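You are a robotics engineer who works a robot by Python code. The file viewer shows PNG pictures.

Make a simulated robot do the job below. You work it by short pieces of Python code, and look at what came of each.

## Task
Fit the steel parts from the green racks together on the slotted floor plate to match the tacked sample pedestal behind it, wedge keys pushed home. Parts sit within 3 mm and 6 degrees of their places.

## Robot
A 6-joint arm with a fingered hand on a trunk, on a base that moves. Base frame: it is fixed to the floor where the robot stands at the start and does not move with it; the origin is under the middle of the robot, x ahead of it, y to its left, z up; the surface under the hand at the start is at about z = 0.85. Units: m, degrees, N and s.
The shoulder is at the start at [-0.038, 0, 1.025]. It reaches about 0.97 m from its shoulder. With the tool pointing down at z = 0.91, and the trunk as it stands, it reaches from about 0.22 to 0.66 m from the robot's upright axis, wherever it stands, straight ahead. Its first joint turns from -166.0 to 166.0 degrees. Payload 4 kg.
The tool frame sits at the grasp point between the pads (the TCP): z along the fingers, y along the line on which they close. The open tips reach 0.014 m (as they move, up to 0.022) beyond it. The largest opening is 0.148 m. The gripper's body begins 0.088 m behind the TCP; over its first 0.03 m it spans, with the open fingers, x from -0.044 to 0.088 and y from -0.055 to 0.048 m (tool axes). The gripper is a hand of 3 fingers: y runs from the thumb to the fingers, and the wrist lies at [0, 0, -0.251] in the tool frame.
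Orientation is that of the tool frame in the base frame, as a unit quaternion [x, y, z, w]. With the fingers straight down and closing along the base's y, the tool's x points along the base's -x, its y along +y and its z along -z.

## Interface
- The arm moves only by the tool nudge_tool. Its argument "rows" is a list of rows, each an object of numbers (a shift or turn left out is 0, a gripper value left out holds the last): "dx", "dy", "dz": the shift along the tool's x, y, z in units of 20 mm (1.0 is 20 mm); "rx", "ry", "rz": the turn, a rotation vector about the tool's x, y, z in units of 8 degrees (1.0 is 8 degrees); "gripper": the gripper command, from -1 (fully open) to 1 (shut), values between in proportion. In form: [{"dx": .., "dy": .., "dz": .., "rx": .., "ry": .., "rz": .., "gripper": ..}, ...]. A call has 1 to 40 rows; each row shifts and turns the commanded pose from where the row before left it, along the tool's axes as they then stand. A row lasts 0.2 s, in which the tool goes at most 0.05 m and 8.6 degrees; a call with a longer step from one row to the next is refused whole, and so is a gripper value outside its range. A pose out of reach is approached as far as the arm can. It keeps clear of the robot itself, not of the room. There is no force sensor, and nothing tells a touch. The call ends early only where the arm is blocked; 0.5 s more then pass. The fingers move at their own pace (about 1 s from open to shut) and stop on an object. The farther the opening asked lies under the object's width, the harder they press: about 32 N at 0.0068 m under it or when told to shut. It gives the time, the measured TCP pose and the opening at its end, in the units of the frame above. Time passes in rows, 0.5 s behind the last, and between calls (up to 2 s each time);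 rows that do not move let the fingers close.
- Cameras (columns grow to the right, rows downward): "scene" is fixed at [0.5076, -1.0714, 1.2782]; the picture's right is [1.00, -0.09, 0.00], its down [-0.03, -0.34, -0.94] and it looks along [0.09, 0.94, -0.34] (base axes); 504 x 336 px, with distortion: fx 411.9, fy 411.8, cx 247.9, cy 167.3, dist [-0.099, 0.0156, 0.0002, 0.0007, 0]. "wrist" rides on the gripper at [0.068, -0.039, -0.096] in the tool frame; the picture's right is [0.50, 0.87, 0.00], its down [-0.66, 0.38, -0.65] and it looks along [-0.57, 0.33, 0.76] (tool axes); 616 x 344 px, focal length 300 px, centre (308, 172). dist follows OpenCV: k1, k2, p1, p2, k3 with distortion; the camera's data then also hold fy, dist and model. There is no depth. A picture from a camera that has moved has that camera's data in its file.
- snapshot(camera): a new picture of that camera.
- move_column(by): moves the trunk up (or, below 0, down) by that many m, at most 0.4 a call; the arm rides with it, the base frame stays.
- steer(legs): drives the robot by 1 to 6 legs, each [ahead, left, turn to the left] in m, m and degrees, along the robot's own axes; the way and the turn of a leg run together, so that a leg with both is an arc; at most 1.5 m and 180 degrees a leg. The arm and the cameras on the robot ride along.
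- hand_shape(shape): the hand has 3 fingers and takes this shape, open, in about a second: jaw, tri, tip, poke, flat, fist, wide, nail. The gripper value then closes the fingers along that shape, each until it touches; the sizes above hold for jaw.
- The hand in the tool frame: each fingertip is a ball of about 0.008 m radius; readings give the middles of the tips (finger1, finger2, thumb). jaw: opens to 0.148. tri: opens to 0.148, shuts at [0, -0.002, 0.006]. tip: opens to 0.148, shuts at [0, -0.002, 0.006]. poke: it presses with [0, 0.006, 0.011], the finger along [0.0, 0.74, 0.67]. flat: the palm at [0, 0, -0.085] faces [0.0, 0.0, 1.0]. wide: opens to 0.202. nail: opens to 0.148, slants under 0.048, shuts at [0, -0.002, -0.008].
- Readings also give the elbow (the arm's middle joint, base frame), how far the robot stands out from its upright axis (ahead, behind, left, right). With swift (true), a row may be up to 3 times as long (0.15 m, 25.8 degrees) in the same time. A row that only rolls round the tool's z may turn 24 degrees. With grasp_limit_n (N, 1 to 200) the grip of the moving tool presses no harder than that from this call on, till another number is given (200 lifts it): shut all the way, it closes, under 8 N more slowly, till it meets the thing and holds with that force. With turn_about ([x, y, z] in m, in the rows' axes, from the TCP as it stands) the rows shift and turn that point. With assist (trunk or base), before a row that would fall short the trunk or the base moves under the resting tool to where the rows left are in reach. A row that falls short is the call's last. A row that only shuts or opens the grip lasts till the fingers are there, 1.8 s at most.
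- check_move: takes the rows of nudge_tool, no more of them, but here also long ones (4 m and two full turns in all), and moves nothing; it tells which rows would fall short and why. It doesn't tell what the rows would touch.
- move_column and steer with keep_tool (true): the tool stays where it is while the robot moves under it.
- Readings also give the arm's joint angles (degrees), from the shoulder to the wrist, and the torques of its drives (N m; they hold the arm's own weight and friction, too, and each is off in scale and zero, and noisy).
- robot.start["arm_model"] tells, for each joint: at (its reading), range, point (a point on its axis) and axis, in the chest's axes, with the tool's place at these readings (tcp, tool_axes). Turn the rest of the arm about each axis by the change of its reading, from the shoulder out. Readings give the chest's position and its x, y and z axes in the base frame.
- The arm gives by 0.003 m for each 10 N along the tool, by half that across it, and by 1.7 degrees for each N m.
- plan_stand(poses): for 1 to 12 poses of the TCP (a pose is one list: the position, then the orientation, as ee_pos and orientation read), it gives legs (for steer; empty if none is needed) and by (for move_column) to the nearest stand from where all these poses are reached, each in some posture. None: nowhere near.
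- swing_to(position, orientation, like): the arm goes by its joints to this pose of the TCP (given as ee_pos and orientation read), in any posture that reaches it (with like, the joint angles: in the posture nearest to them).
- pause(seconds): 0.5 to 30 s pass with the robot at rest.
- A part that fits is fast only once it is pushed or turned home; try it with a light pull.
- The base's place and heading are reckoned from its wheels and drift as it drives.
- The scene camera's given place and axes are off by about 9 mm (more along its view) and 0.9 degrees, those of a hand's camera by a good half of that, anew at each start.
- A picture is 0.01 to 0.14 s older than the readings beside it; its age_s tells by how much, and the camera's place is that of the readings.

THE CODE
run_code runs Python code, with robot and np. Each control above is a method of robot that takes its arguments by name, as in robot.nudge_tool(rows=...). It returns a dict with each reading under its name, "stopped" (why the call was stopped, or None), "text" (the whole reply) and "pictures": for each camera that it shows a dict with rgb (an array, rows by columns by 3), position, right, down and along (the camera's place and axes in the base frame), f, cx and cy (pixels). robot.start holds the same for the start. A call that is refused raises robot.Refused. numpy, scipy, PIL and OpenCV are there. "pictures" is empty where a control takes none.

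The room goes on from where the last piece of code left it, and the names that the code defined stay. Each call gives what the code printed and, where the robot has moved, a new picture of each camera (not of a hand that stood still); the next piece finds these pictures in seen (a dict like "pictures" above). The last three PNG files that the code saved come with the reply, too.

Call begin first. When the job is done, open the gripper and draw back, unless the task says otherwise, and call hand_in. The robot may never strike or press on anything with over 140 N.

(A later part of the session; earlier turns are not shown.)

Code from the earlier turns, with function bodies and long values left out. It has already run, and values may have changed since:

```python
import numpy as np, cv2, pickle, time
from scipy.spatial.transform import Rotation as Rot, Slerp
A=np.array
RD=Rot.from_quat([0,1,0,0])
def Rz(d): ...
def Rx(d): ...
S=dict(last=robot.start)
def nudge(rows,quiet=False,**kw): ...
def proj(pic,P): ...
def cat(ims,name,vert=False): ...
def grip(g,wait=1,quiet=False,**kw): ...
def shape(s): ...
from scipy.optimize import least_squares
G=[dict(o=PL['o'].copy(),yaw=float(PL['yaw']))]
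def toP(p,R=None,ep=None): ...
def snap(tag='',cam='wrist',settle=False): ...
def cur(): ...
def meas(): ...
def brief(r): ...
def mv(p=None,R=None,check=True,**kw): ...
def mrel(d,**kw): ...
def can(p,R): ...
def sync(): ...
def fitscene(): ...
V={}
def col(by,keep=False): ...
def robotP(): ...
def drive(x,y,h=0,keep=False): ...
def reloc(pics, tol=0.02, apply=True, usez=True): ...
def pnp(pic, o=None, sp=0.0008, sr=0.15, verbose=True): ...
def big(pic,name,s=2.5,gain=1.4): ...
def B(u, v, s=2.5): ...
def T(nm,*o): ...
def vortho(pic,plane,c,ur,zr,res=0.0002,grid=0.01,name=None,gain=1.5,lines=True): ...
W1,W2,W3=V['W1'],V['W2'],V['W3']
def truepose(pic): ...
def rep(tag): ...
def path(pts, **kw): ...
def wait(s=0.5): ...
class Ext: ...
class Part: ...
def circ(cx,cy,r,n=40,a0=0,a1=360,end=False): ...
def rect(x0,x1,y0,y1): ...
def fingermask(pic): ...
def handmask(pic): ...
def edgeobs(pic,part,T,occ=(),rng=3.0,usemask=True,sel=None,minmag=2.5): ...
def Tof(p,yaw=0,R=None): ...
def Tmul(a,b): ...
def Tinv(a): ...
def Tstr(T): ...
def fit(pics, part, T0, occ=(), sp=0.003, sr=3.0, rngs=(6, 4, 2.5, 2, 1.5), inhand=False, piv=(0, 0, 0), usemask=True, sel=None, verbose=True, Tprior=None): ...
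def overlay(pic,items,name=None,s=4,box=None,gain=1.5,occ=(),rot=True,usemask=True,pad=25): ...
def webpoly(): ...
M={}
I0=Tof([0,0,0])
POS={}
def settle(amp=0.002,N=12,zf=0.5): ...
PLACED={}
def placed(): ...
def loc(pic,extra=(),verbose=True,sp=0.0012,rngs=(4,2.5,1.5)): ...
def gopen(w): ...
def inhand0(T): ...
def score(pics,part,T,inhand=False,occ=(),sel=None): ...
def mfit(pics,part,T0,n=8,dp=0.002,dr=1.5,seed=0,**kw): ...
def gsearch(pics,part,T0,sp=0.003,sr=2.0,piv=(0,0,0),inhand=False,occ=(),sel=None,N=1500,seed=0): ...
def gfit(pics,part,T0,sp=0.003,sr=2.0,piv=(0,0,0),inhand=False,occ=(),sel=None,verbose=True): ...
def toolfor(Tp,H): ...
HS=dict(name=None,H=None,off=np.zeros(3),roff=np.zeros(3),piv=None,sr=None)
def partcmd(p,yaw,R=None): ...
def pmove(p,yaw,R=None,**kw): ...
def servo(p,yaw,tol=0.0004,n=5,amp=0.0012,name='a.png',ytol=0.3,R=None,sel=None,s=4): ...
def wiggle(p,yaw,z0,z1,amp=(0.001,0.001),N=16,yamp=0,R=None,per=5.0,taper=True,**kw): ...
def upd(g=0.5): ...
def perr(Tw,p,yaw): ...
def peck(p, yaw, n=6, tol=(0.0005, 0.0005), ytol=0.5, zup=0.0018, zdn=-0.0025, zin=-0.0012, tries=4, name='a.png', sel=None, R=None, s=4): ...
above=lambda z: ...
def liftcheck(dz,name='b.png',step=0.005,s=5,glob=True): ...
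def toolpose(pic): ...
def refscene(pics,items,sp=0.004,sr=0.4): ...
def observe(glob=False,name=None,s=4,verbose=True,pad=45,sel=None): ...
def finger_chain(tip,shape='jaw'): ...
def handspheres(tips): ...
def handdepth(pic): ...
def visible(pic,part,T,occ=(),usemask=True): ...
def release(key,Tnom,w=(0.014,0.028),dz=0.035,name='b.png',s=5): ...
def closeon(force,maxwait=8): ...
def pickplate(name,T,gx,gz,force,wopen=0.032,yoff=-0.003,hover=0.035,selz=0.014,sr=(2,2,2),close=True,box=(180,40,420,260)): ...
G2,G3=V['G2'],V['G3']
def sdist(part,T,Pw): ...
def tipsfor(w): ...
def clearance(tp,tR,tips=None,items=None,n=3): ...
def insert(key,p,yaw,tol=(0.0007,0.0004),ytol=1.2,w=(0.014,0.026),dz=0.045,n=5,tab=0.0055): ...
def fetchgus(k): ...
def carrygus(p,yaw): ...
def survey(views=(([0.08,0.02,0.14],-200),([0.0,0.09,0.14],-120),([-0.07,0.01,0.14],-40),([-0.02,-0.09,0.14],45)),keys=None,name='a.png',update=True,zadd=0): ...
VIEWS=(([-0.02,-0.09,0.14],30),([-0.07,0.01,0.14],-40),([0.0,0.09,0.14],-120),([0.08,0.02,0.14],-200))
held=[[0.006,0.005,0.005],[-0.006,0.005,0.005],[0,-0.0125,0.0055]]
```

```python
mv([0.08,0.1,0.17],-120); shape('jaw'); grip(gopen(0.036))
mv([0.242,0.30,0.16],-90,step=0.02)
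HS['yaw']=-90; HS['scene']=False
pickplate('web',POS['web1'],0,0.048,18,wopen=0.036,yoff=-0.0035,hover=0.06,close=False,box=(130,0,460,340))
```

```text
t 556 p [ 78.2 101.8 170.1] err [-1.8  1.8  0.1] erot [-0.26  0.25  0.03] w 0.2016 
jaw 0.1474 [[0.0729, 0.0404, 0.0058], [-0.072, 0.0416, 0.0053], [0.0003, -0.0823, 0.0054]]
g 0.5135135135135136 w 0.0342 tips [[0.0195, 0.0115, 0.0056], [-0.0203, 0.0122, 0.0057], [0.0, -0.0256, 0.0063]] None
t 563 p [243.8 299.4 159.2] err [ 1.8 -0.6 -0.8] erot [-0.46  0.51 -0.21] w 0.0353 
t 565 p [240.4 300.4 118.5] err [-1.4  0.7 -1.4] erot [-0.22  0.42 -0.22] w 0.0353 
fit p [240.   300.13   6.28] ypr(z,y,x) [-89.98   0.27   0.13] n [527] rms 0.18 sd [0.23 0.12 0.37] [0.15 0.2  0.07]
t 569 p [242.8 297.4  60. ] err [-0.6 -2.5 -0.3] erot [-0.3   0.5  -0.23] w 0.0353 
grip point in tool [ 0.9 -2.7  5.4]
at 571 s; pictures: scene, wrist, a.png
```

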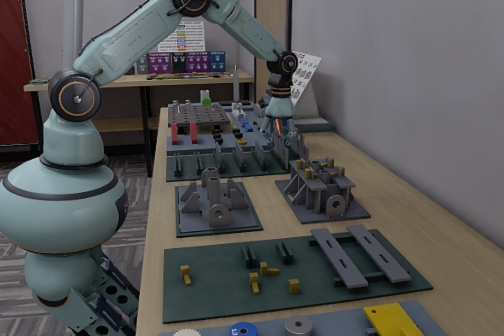

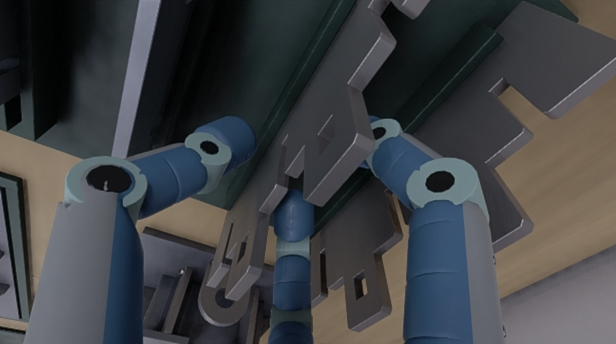

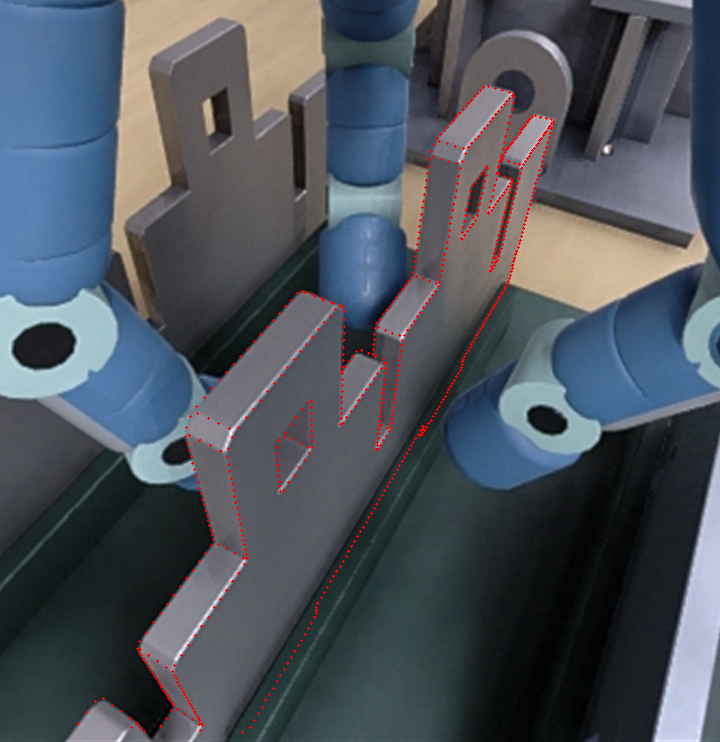

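```python
def hcheck(tag='',name=None,glob=False,sel=None,s=2.2,box=(130,0,460,340)):
    a=snap(); part=M[HS['name']]
    kw=dict(sr=HS['sr'],piv=HS['piv'],inhand=True,sel=sel)
    HS['H']=gfit([a],part,HS['H'],sp=0.0015,verbose=False,**kw) if glob else fit([a],part,HS['H'],sp=0.001,rngs=(4,2.5,1.5),verbose=False,**kw)
    print(tag,'H',Tstr(HS['H']),'w',S['last']['gripper_width'],S['last']['fingertips'],S['last']['joint torques'][1])
    return overlay(a,[(part,Tmul(toolpose(a),HS['H']))],name,s=s,box=box)
HS['sr']=[2,1.5,1.5]
grip(gopen(0.018),quiet=True); closeon(16)
i0=hcheck('closed',glob=True,sel=above(0.014))
mrel([0,0,0.008],step=0.002); i1=hcheck('lifted',glob=True,sel=above(0.01))
wait(2); settle(0.001,8); hcheck('later',sel=above(0.01)); cat([i0,i1],'a.png')
```

```text
closed w 0.0109 [[0.005, 0.0038, 0.0026], [-0.0059, 0.0034, 0.0031], [0.0005, -0.008, 0.0031]]
closed H p [ 1.68 -1.96 53.72] ypr(z,y,x) [ 179.8    -0.47 -175.72] w 0.0109 [[0.005, 0.0038, 0.0026], [-0.0059, 0.0034, 0.0031], [0.0005, -0.008, 0.0031]] -21.15
t 576 p [243.1 299.3  63.1] err [-0.3 -0.5 -5.2] erot [-0.22  0.42 -0.23] w 0.0103 
lifted H p [ 1.57 -2.36 57.41] ypr(z,y,x) [ 179.81   -0.38 -175.54] w 0.0103 [[0.0051, 0.0028, 0.0034], [-0.0057, 0.0024, 0.0032], [0.0005, -0.008, 0.0031]] -25.98
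later H p [ 1.32 -2.12 58.05] ypr(z,y,x) [ 179.84   -0.16 -175.3 ] w 0.0102 [[0.0051, 0.0028, 0.0034], [-0.0061, 0.0027, 0.0025], [0.0005, -0.008, 0.0031]] -24.82
at 580 s; pictures: scene, wrist, a.png
```

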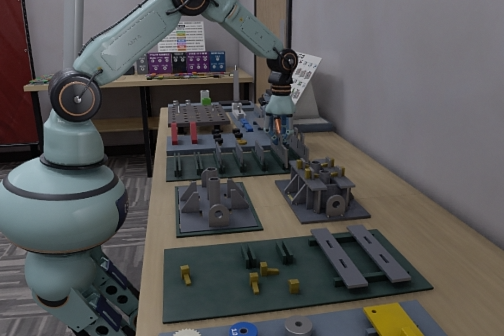

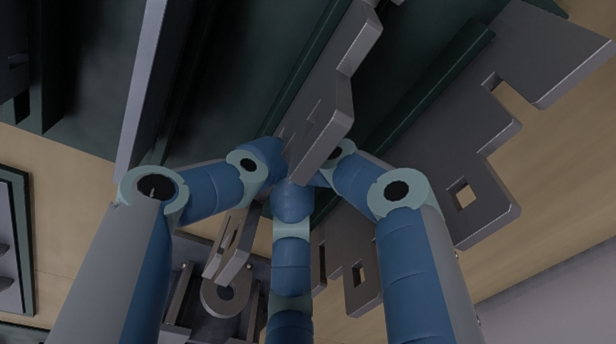

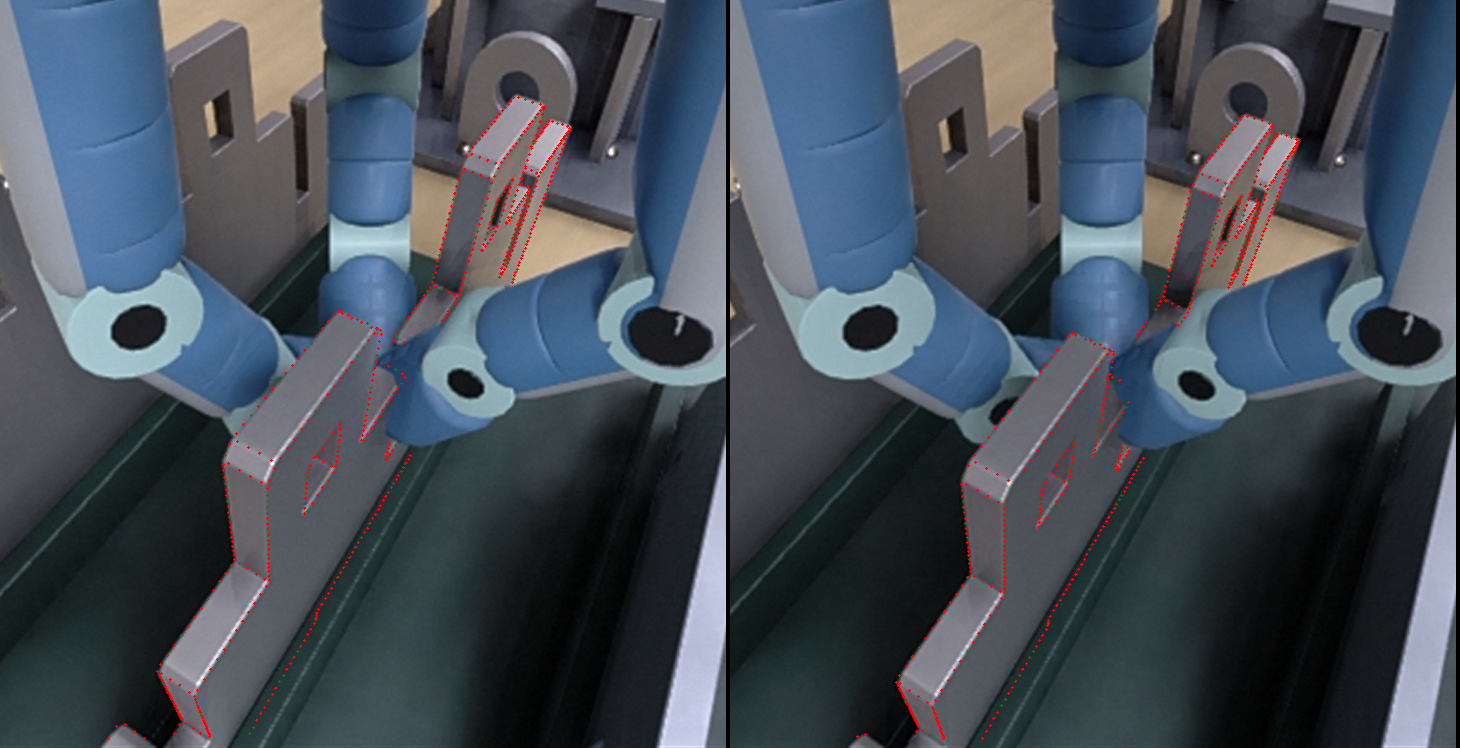

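```python
print(meas()[0])
mrel([0,0,0.005],step=0.0015); i0=hcheck('lifted',glob=True,sel=above(0.008))
wait(3); i1=hcheck('later',sel=above(0.008)); print(meas()[0])
cat([i0,i1],'a.png')
```

```text
[0.2426 0.2998 0.0647]
t 581 p [242.  299.8  70.7] err [-1.4 -0.1 -2.6] erot [-0.3   0.5  -0.23] w 0.01 
lifted H p [ 0.52 -1.68 60.5 ] ypr(z,y,x) [ 179.87    0.71 -175.06] w 0.01 [[0.0051, 0.0028, 0.0034], [-0.0061, 0.0029, 0.0028], [0.0005, -0.008, 0.0031]] -26.0
later H p [ 0.8  -1.72 60.51] ypr(z,y,x) [ 179.84    0.39 -175.08] w 0.01 [[0.0051, 0.0028, 0.0034], [-0.0061, 0.0029, 0.0028], [0.0005, -0.008, 0.0031]] -25.39
[0.2422 0.2995 0.0707]
at 584 s; pictures: scene, wrist, a.png
```

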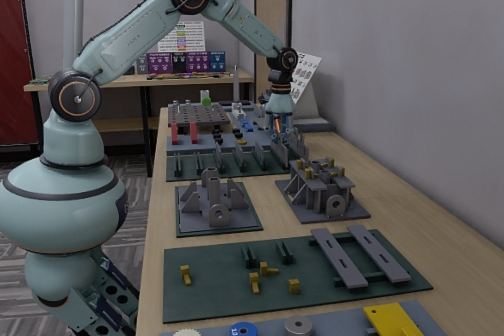

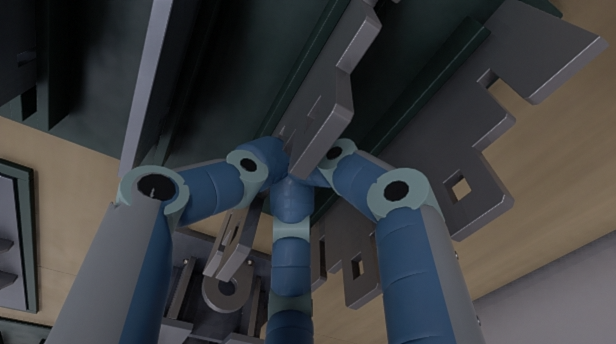

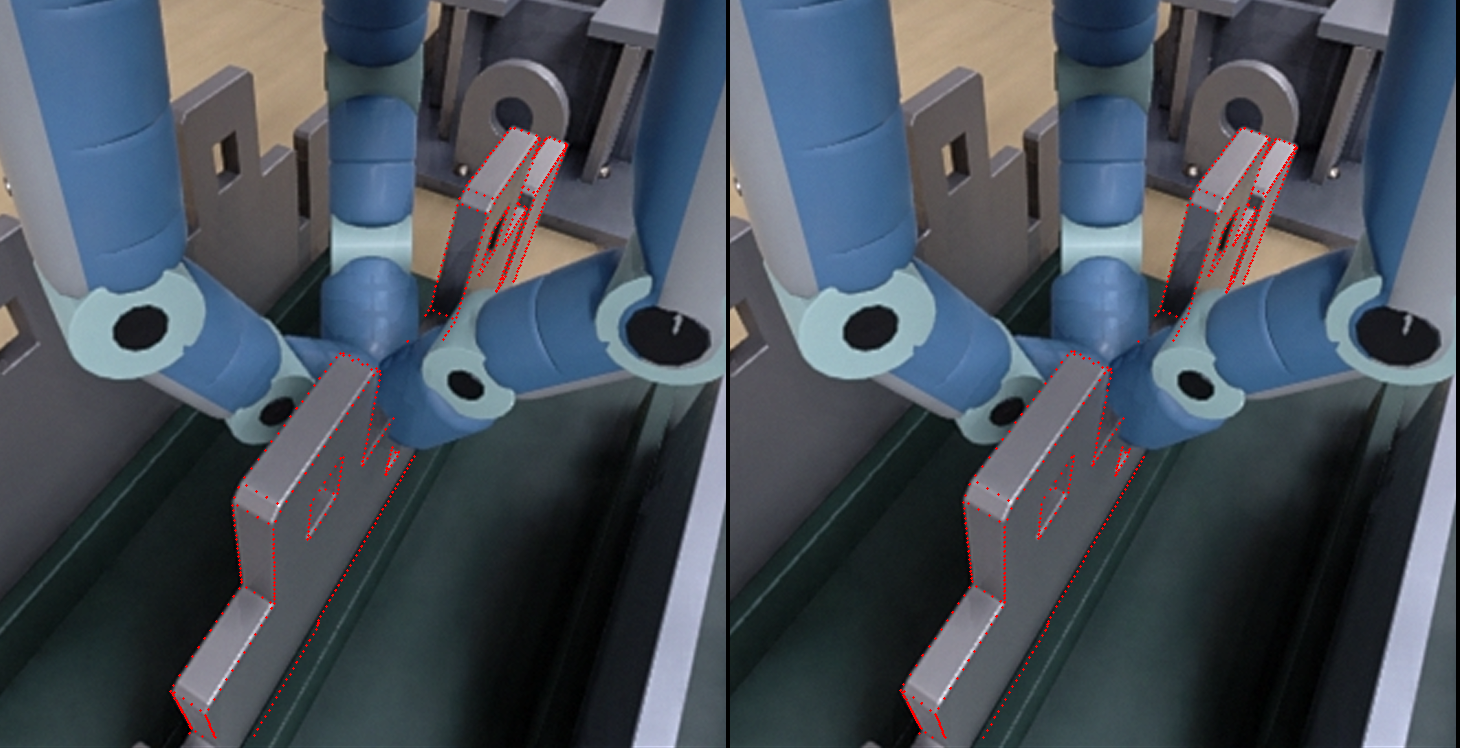

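```python
mrel([0,0,-0.008],step=0.002); grip(gopen(0.018),quiet=True); grip(gopen(0.034),quiet=True)
pickplate('web',POS['web1'],0,0.044,30,wopen=0.034,yoff=-0.0055,hover=0.01,box=(130,0,460,340),sr=(2,1.5,1.5))
mrel([0,0,0.008],step=0.002); i0=hcheck('lifted',glob=True,sel=above(0.01))
mrel([0,0,0.005],step=0.0015); hcheck('lifted',glob=True,sel=above(0.008))
wait(2); settle(0.001,8); i1=hcheck('later',sel=above(0.008)); print(meas()[0]); cat([i0,i1],'b.png')
```

```text
t 585 p [242.3 299.3  67. ] err [-1.1 -0.6  1.7] erot [-0.22  0.42 -0.23] w 0.0104 
t 588 p [242.1 299.9  64. ] err [-1.7  0.2 -1.9] erot [-0.22  0.42 -0.22] w 0.0334 
fit p [240.41 301.7    6.24] ypr(z,y,x) [-89.96   0.38   3.82] n [556] rms 0.19 sd [0.08 0.07 0.18] [0.11 0.12 0.04]
t 591 p [242.2 300.9  55.2] err [-0.7 -0.5 -1. ] erot [-0.22  0.42 -0.25] w 0.0334 
grip point in tool [ 0.1 -4.6  5.1]
closed w 0.0061 [[0.0059, 0.0031, 0.0034], [-0.0038, 0.0031, 0.0051], [-0.0006, -0.0081, 0.0031]]
fit p [ 0.48 -2.43 48.6 ] ypr(z,y,x) [ 179.76   -0.36 -175.63] n [533] rms 0.18 sd [0.07 0.06 0.12] [0.09 0.09 0.04]
t 599 p [242.7 301.2  58.5] err [-0.3 -0.2 -5.7] erot [-0.46  0.51 -0.41] w 0.0054 
lifted H p [ 0.59 -1.75 49.42] ypr(z,y,x) [ 179.74   -0.5  -174.63] w 0.0054 [[0.0059, 0.0031, 0.0034], [-0.0035, 0.003, 0.0049], [-0.0002, -0.0068, 0.0034]] -26.41
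t 600 p [240.  301.5  65.8] err [-3.   0.1 -3.4] erot [-0.3   0.5  -0.41] w 0.0055 
lifted H p [ 0.82 -0.95 49.78] ypr(z,y,x) [ 179.75   -0.82 -172.69] w 0.0055 [[0.0062, 0.0029, 0.0039], [-0.0035, 0.003, 0.0049], [-0.0001, -0.0079, 0.0039]] -25.91
later H p [ 0.69 -2.15 50.1 ] ypr(z,y,x) [ 179.75   -0.64 -174.32] w 0.0055 [[0.0066, 0.002, 0.0035], [-0.0041, 0.0018, 0.0052], [-0.0001, -0.0079, 0.0039]] -26.44
[0.2419 0.3013 0.065 ]
at 604 s; pictures: scene, wrist, a.png, b.png
```

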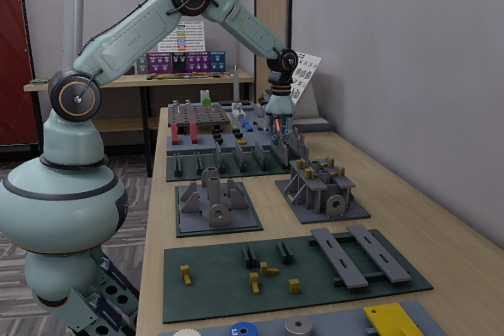

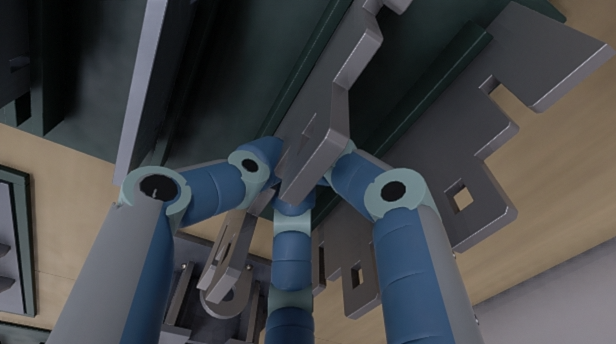

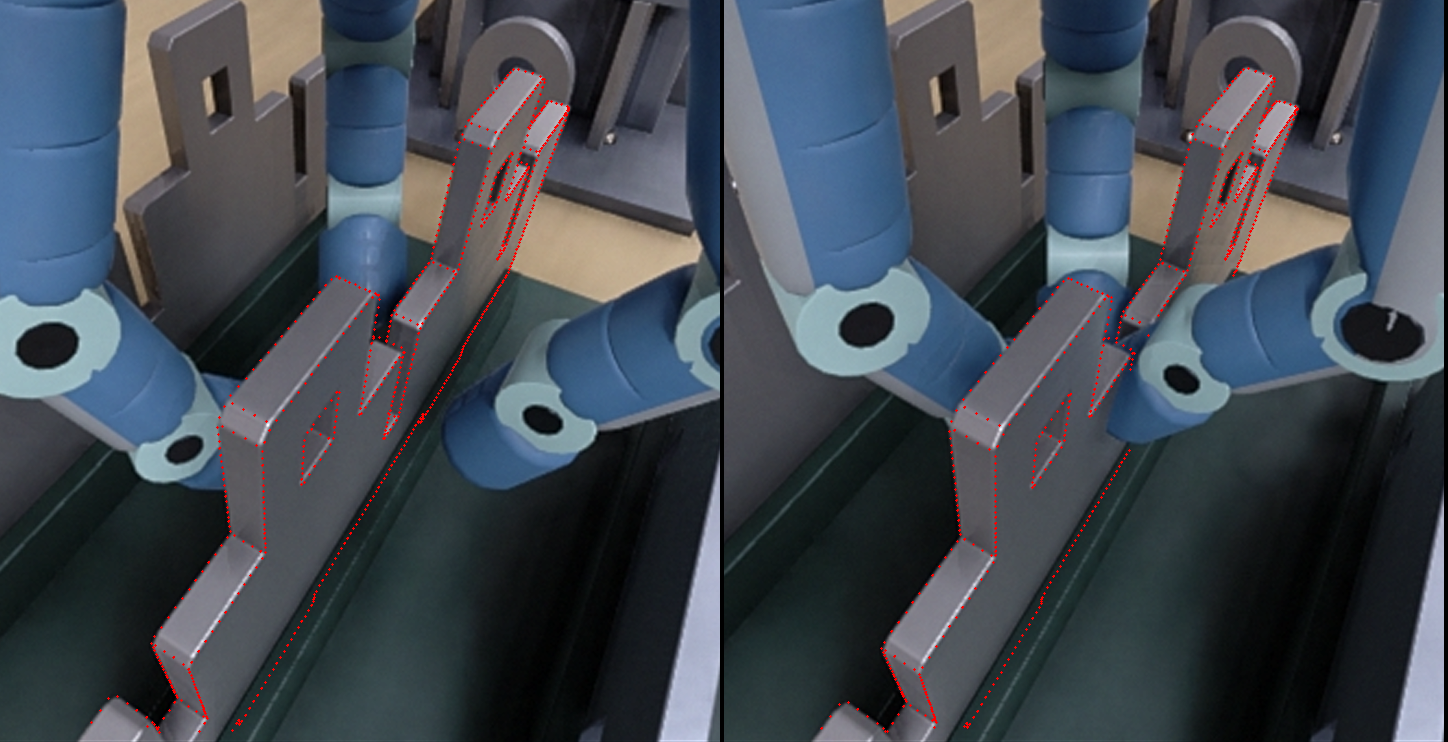

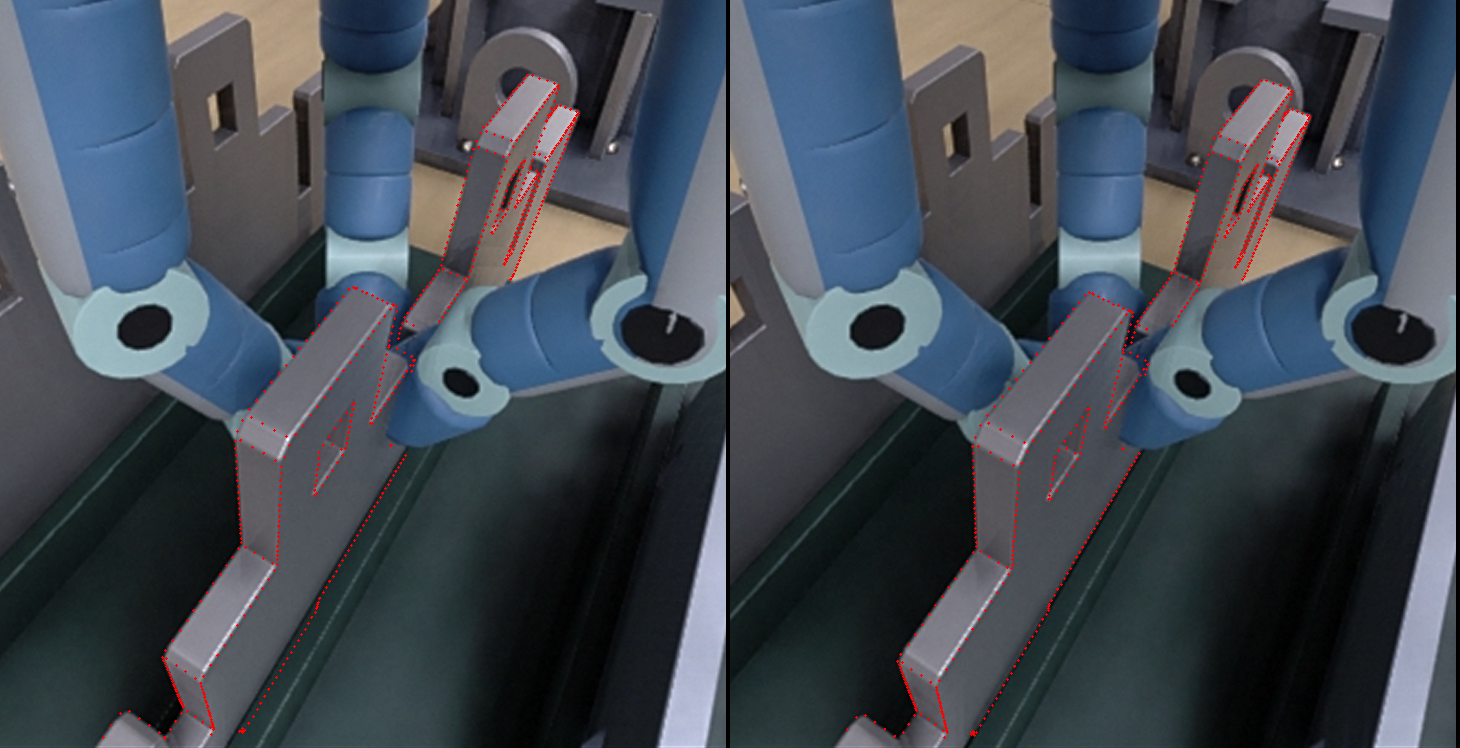

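```python
mrel([0,0,0.012],step=0.002); i0=hcheck('out',glob=True)
HS['off']=A([0,0,0.002]); HS['roff']=np.zeros(3)
pmove([0.24,0.3,0.035],-90,step=0.004,astep=1.5); i1=hcheck('righted',glob=True)
wait(2); hcheck('later'); cat([i0,i1],'a.png')
```

```text
t 605 p [241.2 300.4  79.7] err [-1.8 -1.  -1.5] erot [-0.31  0.34 -0.41] w 0.0054 
out H p [ 0.84 -0.64 49.87] ypr(z,y,x) [ 179.2    -0.65 -171.68] w 0.0054 [[0.0066, 0.002, 0.0035], [-0.0041, 0.0018, 0.0052], [-0.0001, -0.0079, 0.0039]] -25.25
t 607 p [246.7 300.2  86.1] err [-1.2  0.5 -0.2] erot [ 0.02  0.23 -0.34] w 0.0051 
righted H p [ 0.78 -0.18 49.87] ypr(z,y,x) [ 179.2    -0.64 -171.05] w 0.0051 [[0.0066, 0.002, 0.0035], [-0.0041, 0.0018, 0.0052], [-0.0001, -0.0079, 0.0039]] -26.17
later H p [ 0.84 -0.04 49.83] ypr(z,y,x) [ 179.16   -0.66 -170.72] w 0.0051 [[0.0066, 0.002, 0.0035], [-0.0041, 0.0018, 0.0052], [-0.0001, -0.0079, 0.0039]] -26.77
at 609 s; pictures: scene, wrist, a.png
```

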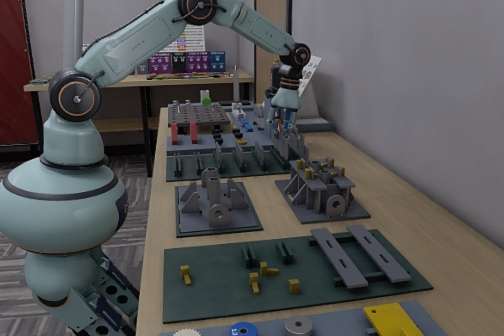

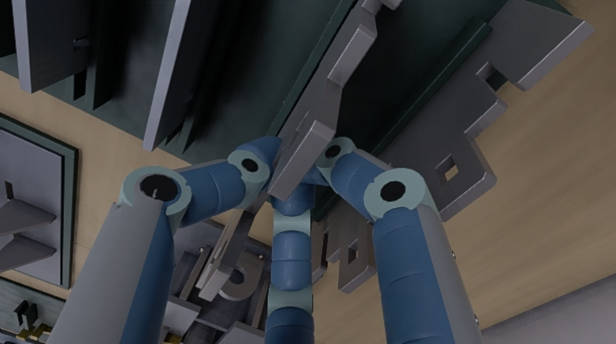

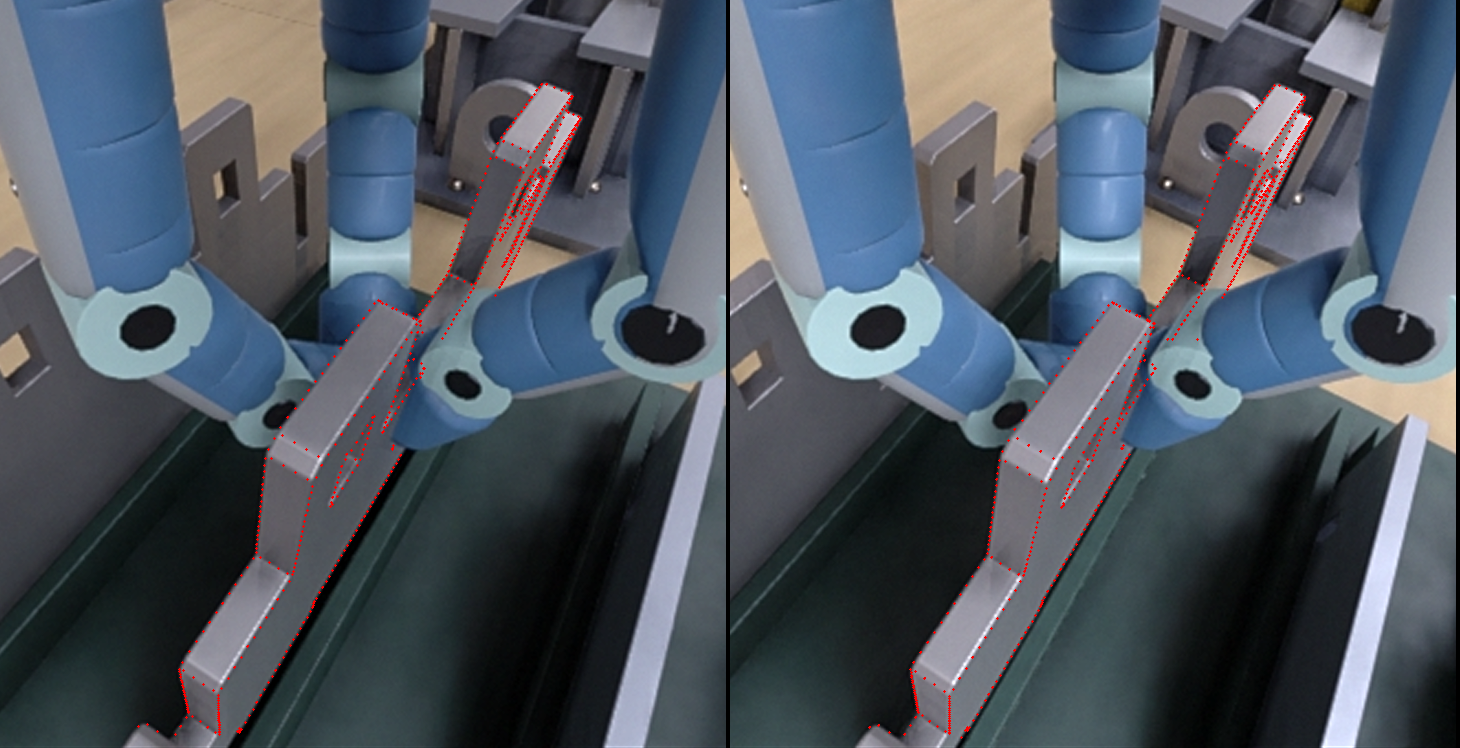

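```python
pmove([0.24,0.3,0.105],-90,step=0.008,astep=1.5)
pmove([0.12,0.1,0.105],-90,step=0.015,astep=1.5)
pmove([0.028,0.0,0.10],-90,step=0.01,astep=1.5)
def loc(pic,extra=(),verbose=True,sp=0.0015,rngs=(5,3,2,1.5)):
    pic.pop('fix',None); tp=toolpose(pic); items=[(M['plate'],I0,lambda P:P[:,2]>-0.0002)]+[(M[k.rstrip('0123456789ABCD')],T,above(0.002) if k[:3] not in('str','key') else None) for k,T in PLACED.items() if k in LANDM]
    occs=placed()+list(extra); x=np.zeros(6)
    def setp(x): pic['fix']=(tp[0]+x[:3],Rot.from_rotvec(x[3:]).as_matrix()@tp[1])
    for rng in rngs:
        setp(x); ob=[(part,T,edgeobs(pic,part,T,[o for o in occs if o[1] is not T],rng,True,sel)) for part,T,sel in items]
        ob=[(part.P[idx]@T[1].T+T[0],uv,n,w*(1 if T is I0 else 0.5)) for part,T,(idx,uv,n,w) in ob if len(idx)]
        if not ob: break
        Pw,uv,n,w=[np.concatenate(z) for z in zip(*ob)]; c=max(0.4,rng/4)
        def f(x):
            setp(x); e=((proj(pic,Pw)-uv)*n).sum(1)
            return np.r_[np.sign(e)*c*np.sqrt(np.log1p((e/c)**2))*w/0.8,x[:3]/sp,x[3:]/np.radians(0.2)]
        x=least_squares(f,x,x_scale=np.r_[[1e-3]*3,[1e-2]*3]).x
    setp(x)
    if verbose: print('loc: true-cmd',np.round((pic['fix'][0]-toP(pic['cp'],ep=pic['ep']))*1e3,2),np.degrees(x[3:]).round(2))
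    return pic['fix']
LANDM=set(PLACED)
HS['scene']=True; HS['sel']=None
Tw=observe(True,'a.png',s=2.5,pad=60); upd(0.7); print(Tstr(HS['H']))
print(clearance(*partcmd([0.035,0,0],-90)))
```

```text
t 611 p [248.1 300.  157.2] err [0.  0.3 1. ] erot [-0.25  0.27 -0.37] w 0.0051 
t 615 p [127.5  99.2 155.9] err [-0.5 -0.5 -0.3] erot [-0.25  0.27 -0.37] w 0.0051 
t 618 p [ 33.8  -0.1 150. ] err [-2.2  0.1 -1.2] erot [-0.25  0.11 -0.21] w 0.0051 
loc: true-cmd [-1.1   0.74 -1.22] [-0.05  0.08 -0.01]
  part p [27.72  0.62 99.18] ypr(z,y,x) [-90.18   0.33   1.01] | slip [ 0.   1.  -1.6] [ 1.2  0.5 -0. ] tq -15.55 -7.0
p [ 0.86  1.21 51.28] ypr(z,y,x) [ 179.1    -1.14 -169.52]
[(4.2, 'gus1', 'f0.0.8'), (4.4, 'gus2', 'f1.0.8'), (13.0, 'tube1', 'f2.1.5')]
at 618 s; pictures: scene, wrist, a.png
```

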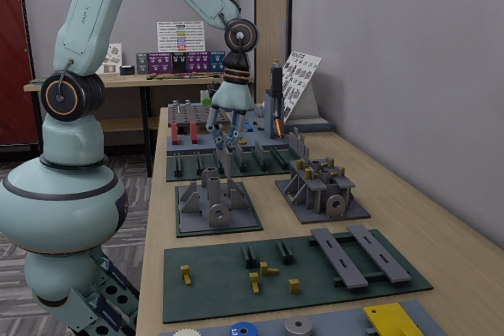

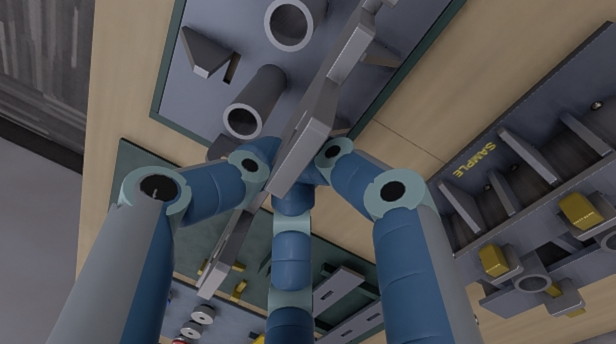

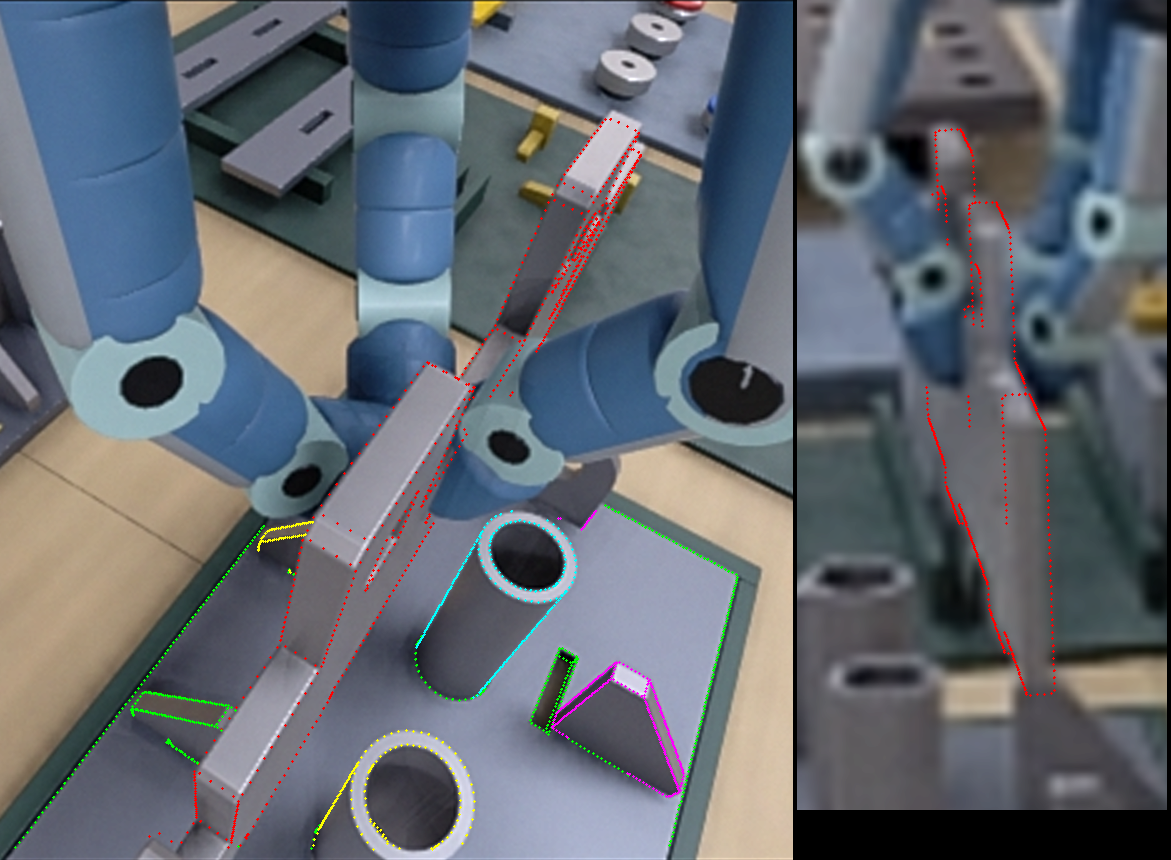

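```python
pmove([0.028,0.0,0.035],-90,step=0.008,astep=1.5); Tw=observe(False); upd(0.6)
pmove([0.032,0.0,0.010],-90,step=0.005,astep=1.5); Tw=observe(False,'b.png',s=2.5,pad=60); upd(0.6)
ok=peck([0.035,0,0.0055],-90,n=3,tol=(0.0008,0.0004),ytol=0.25,s=2.5,zdn=-0.0035)
print(ok,Tstr(HS['H']))
```

```text
t 620 p [35.4  0.5 87.9] err [-1.5  0.9  0.8] erot [-0.01  0.11  0.23] w 0.0051 
loc: true-cmd [-0.79  0.02  1.06] [-0.08  0.09  0.1 ]
  part p [28.08 -0.25 37.6 ] ypr(z,y,x) [-89.63   0.03   0.13] | slip [-0.3  0.1  0.1] [0.2 0.  0.1] tq -17.06 -5.52
t 622 p [38.9 -1.  59.8] err [-2.1 -0.7 -0.7] erot [-0.09  0.38 -0.09] w 0.0051 
loc: true-cmd [ 0.26 -1.95 -1.09] [-0.1   0.22  0.12]
  part p [32.82 -2.29  9.16] ypr(z,y,x) [-90.04  -0.19  -0.22] | slip [0.1 0.1 0.3] [ 0.1 -0.2  0. ] tq -18.38 -4.68
 up 0 0 [ 0.34 -0.01  3.34] [-0.13 -0.02 -0.13]
DOWN 0 [ 0.37 -0.3  -4.37] [-0.01  0.12  0.1 ] tq -17.69
True p [ 1.2   1.44 50.82] ypr(z,y,x) [ 178.93   -1.22 -169.07]
at 623 s; pictures: scene, wrist, b.png, a.png
```

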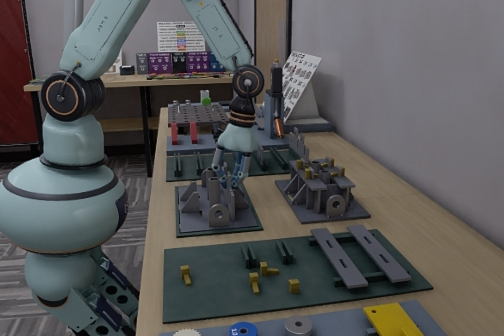

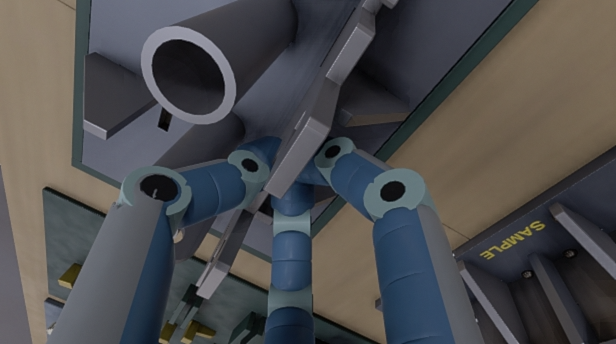

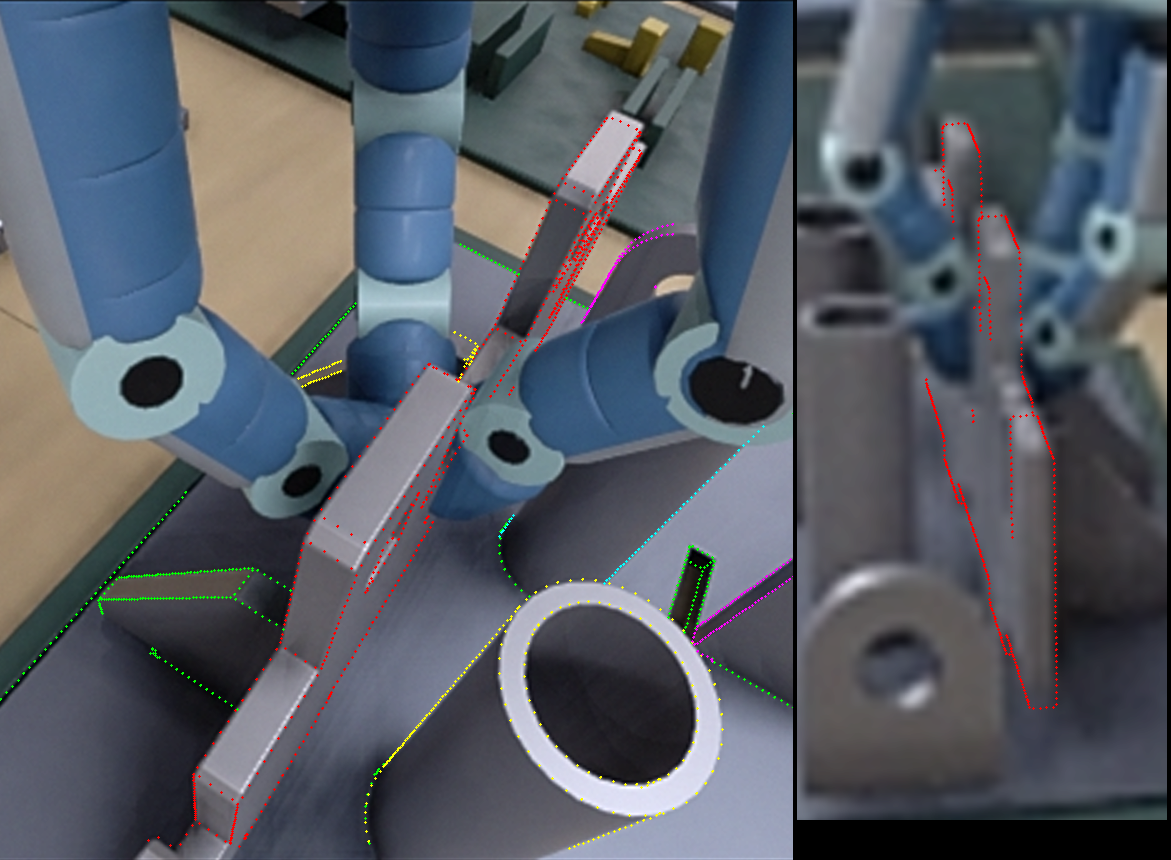

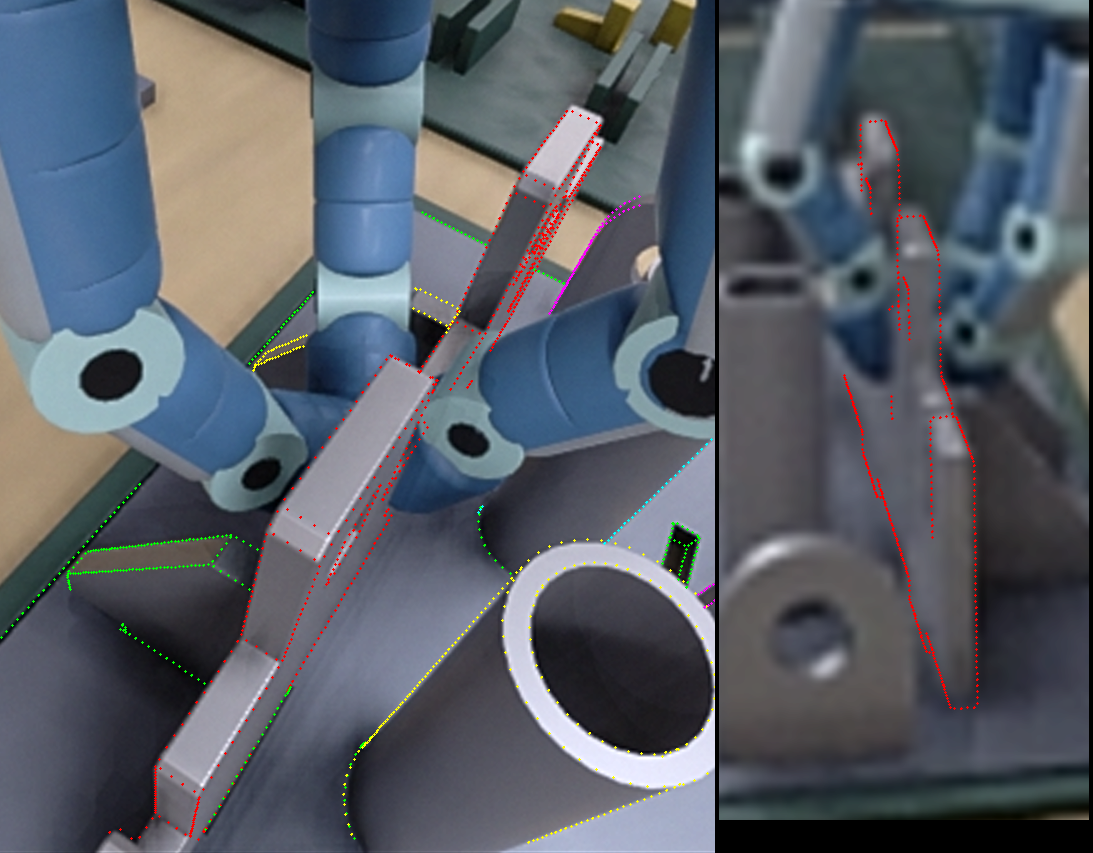

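```python
wiggle([0.035,0],-90,0.001,-0.002,(0.0003,0.0003),6)
Tw=observe(False)
def relweb(key,p,yaw):
    d=Rz(yaw).apply([0,-1,0])   # toward the thumb
    grip(1,wait=1,grasp_limit_n=8,quiet=True)
    mrel(d*0.0015,n=2,grip=gopen(0.013),quiet=True); mrel(d*0.002+[0,0,0.002],n=2,grip=gopen(0.02),quiet=True); nudge([dict(dx=0)]*2)
    print(S['last']['fingertips'])
    mv(A(p)+[0,0,0.064]-d*0.004,yaw,step=0.003,astep=2.5,quiet=True); grip(gopen(0.03),quiet=True)
    mrel([0,0,0.06],step=0.008)
    a=snap(); loc(a,extra=[(M['web'],Tof(p,yaw))])
    T_=fit([a],M['web'],Tof(p,yaw),sp=0.001,sr=1.5,occ=placed()+[(M['plate'],I0)],rngs=(5,3,2,1.5),sel=above(0.0005))
    overlay(a,[(M['web'],T_),(M['plate'],I0)]+placed(),'b.png',s=3,pad=60); PLACED[key]=T_
if Tw[0][2]<0.001: relweb('web1',[0.035,0,0],-90)
```

```text
loc: true-cmd [-0.67 -1.34 -0.14] [-0.09  0.16  0.15]
  part p [34.77  0.08 -1.44] ypr(z,y,x) [-90.01   0.46   0.44] | slip [-0.2  0.3  0.1] [ 0.5  0.3 -0.1] tq -17.13 -3.67
[[0.0163, 0.0097, 0.0058], [-0.0163, 0.0085, 0.0065], [0.0, -0.0176, 0.0054]]
t 633 p [ 37.6   1.3 125. ] err [-1.4  1.3  1. ] erot [-0.13  0.65 -0.21] w 0.0297 
loc: true-cmd [-0.13  0.45  0.84] [-0.   -0.    0.09]
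fit p [35.17  0.76 -0.51] ypr(z,y,x) [-90.02   0.37   0.27] n [430] rms 0.20 sd [0.46 0.22 0.49] [0.16 0.25 0.08]
at 633 s; pictures: scene, wrist, b.png
```

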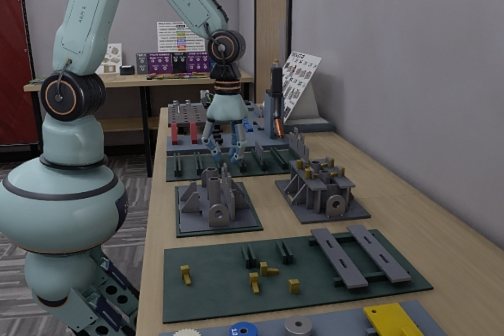

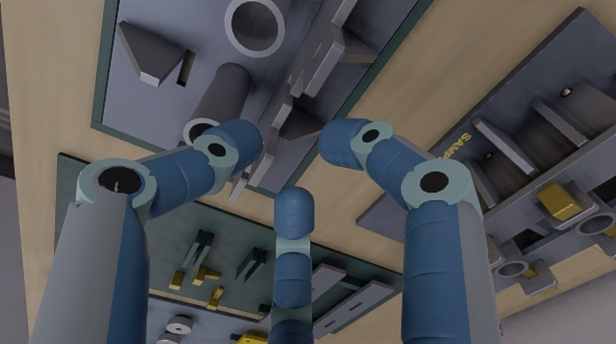

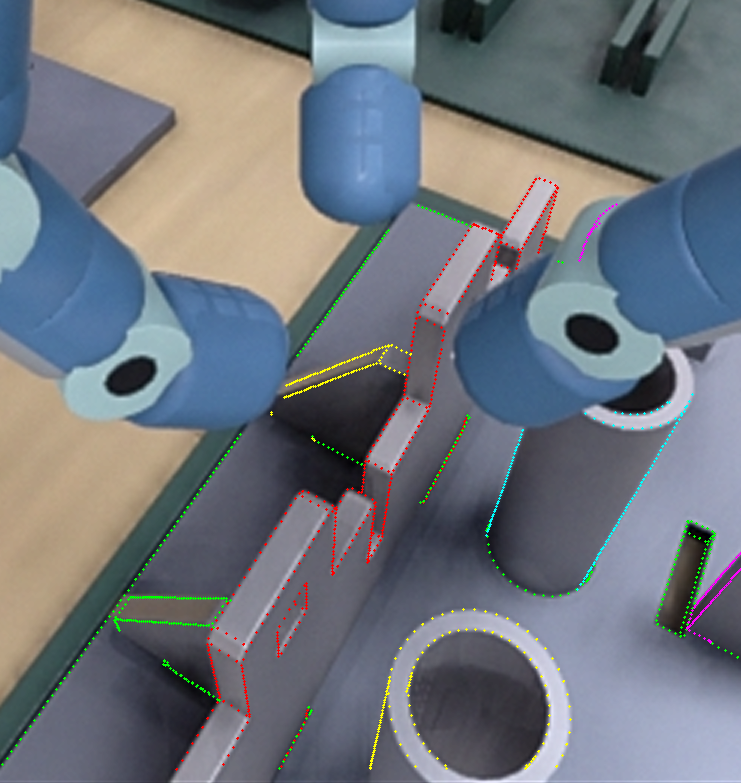

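```python
PLACED['web1']=Tof([0.035,0.0003,0],-90); LANDM.add('web1')
mrel([0,0,0.03]); mv([0.308,0.30,0.15],-90,step=0.025)
HS['yaw']=-90; HS['scene']=False
pickplate('web',POS['web2'],0,0.044,30,wopen=0.036,yoff=-0.005,hover=0.06,box=(130,0,460,340),sr=(2,1.5,1.5))
mrel([0,0,0.013],step=0.002); i0=hcheck('lifted',glob=True,sel=above(0.008))
mrel([0,0,0.012],step=0.002); i1=hcheck('out',glob=True); cat([i0,i1],'b.png')
```

```text
t 633 p [ 37.8   0.1 156.2] err [-1.2  0.1  2.2] erot [-0.14  0.49 -0.21] w 0.0297 
t 637 p [307.8 298.  147.5] err [-0.2 -2.  -2.5] erot [-0.22  0.58 -0.05] w 0.0297 
t 639 p [309.3 297.2 112.5] err [ 0.8 -2.2 -2.9] erot [-0.06  0.57  0.01] w 0.0356 
fit p [305.2  300.53   5.72] ypr(z,y,x) [-90.01   0.08   0.26] n [532] rms 0.17 sd [0.23 0.11 0.33] [0.14 0.17 0.06]
t 643 p [307.5 299.8  53.6] err [-2.5 -0.7 -2.2] erot [-0.06  0.57 -0.05] w 0.0356 
grip point in tool [ 0.8 -4.1  5.2]
grip point in tool [ 0.3 -5.5  5.3]
closed w 0.0014 [[0.0047, 0.0018, 0.0054], [-0.0051, 0.0016, 0.0057], [0.0001, -0.0096, 0.0047]]
fit p [-0.   -4.47 48.72] ypr(z,y,x) [ 179.91   -0.18 -176.3 ] n [544] rms 0.19 sd [0.07 0.06 0.13] [0.1  0.1  0.04]
t 652 p [310.3 300.4  67.6] err [-0.5 -0.7 -1.8] erot [-0.13  0.65 -0.05] w 0.0014 
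lifted H p [ 0.11 -4.74 48.91] ypr(z,y,x) [ 179.87   -0.27 -176.53] w 0.0014 [[0.0054, 0.0011, 0.0046], [-0.0046, 0.0012, 0.0058], [0.0001, -0.0096, 0.0047]] -28.59
t 654 p [308.4 300.2  79.8] err [-2.3 -0.9 -1.6] erot [-0.15  0.33 -0.21] w 0.0014 
out H p [ 0.08 -2.52 48.78] ypr(z,y,x) [ 179.78   -0.15 -173.02] w 0.0014 [[0.0054, 0.0011, 0.0046], [-0.0046, 0.0012, 0.0058], [0.0001, -0.0096, 0.0047]] -28.48
at 654 s; pictures: scene, wrist, a.png, b.png
```

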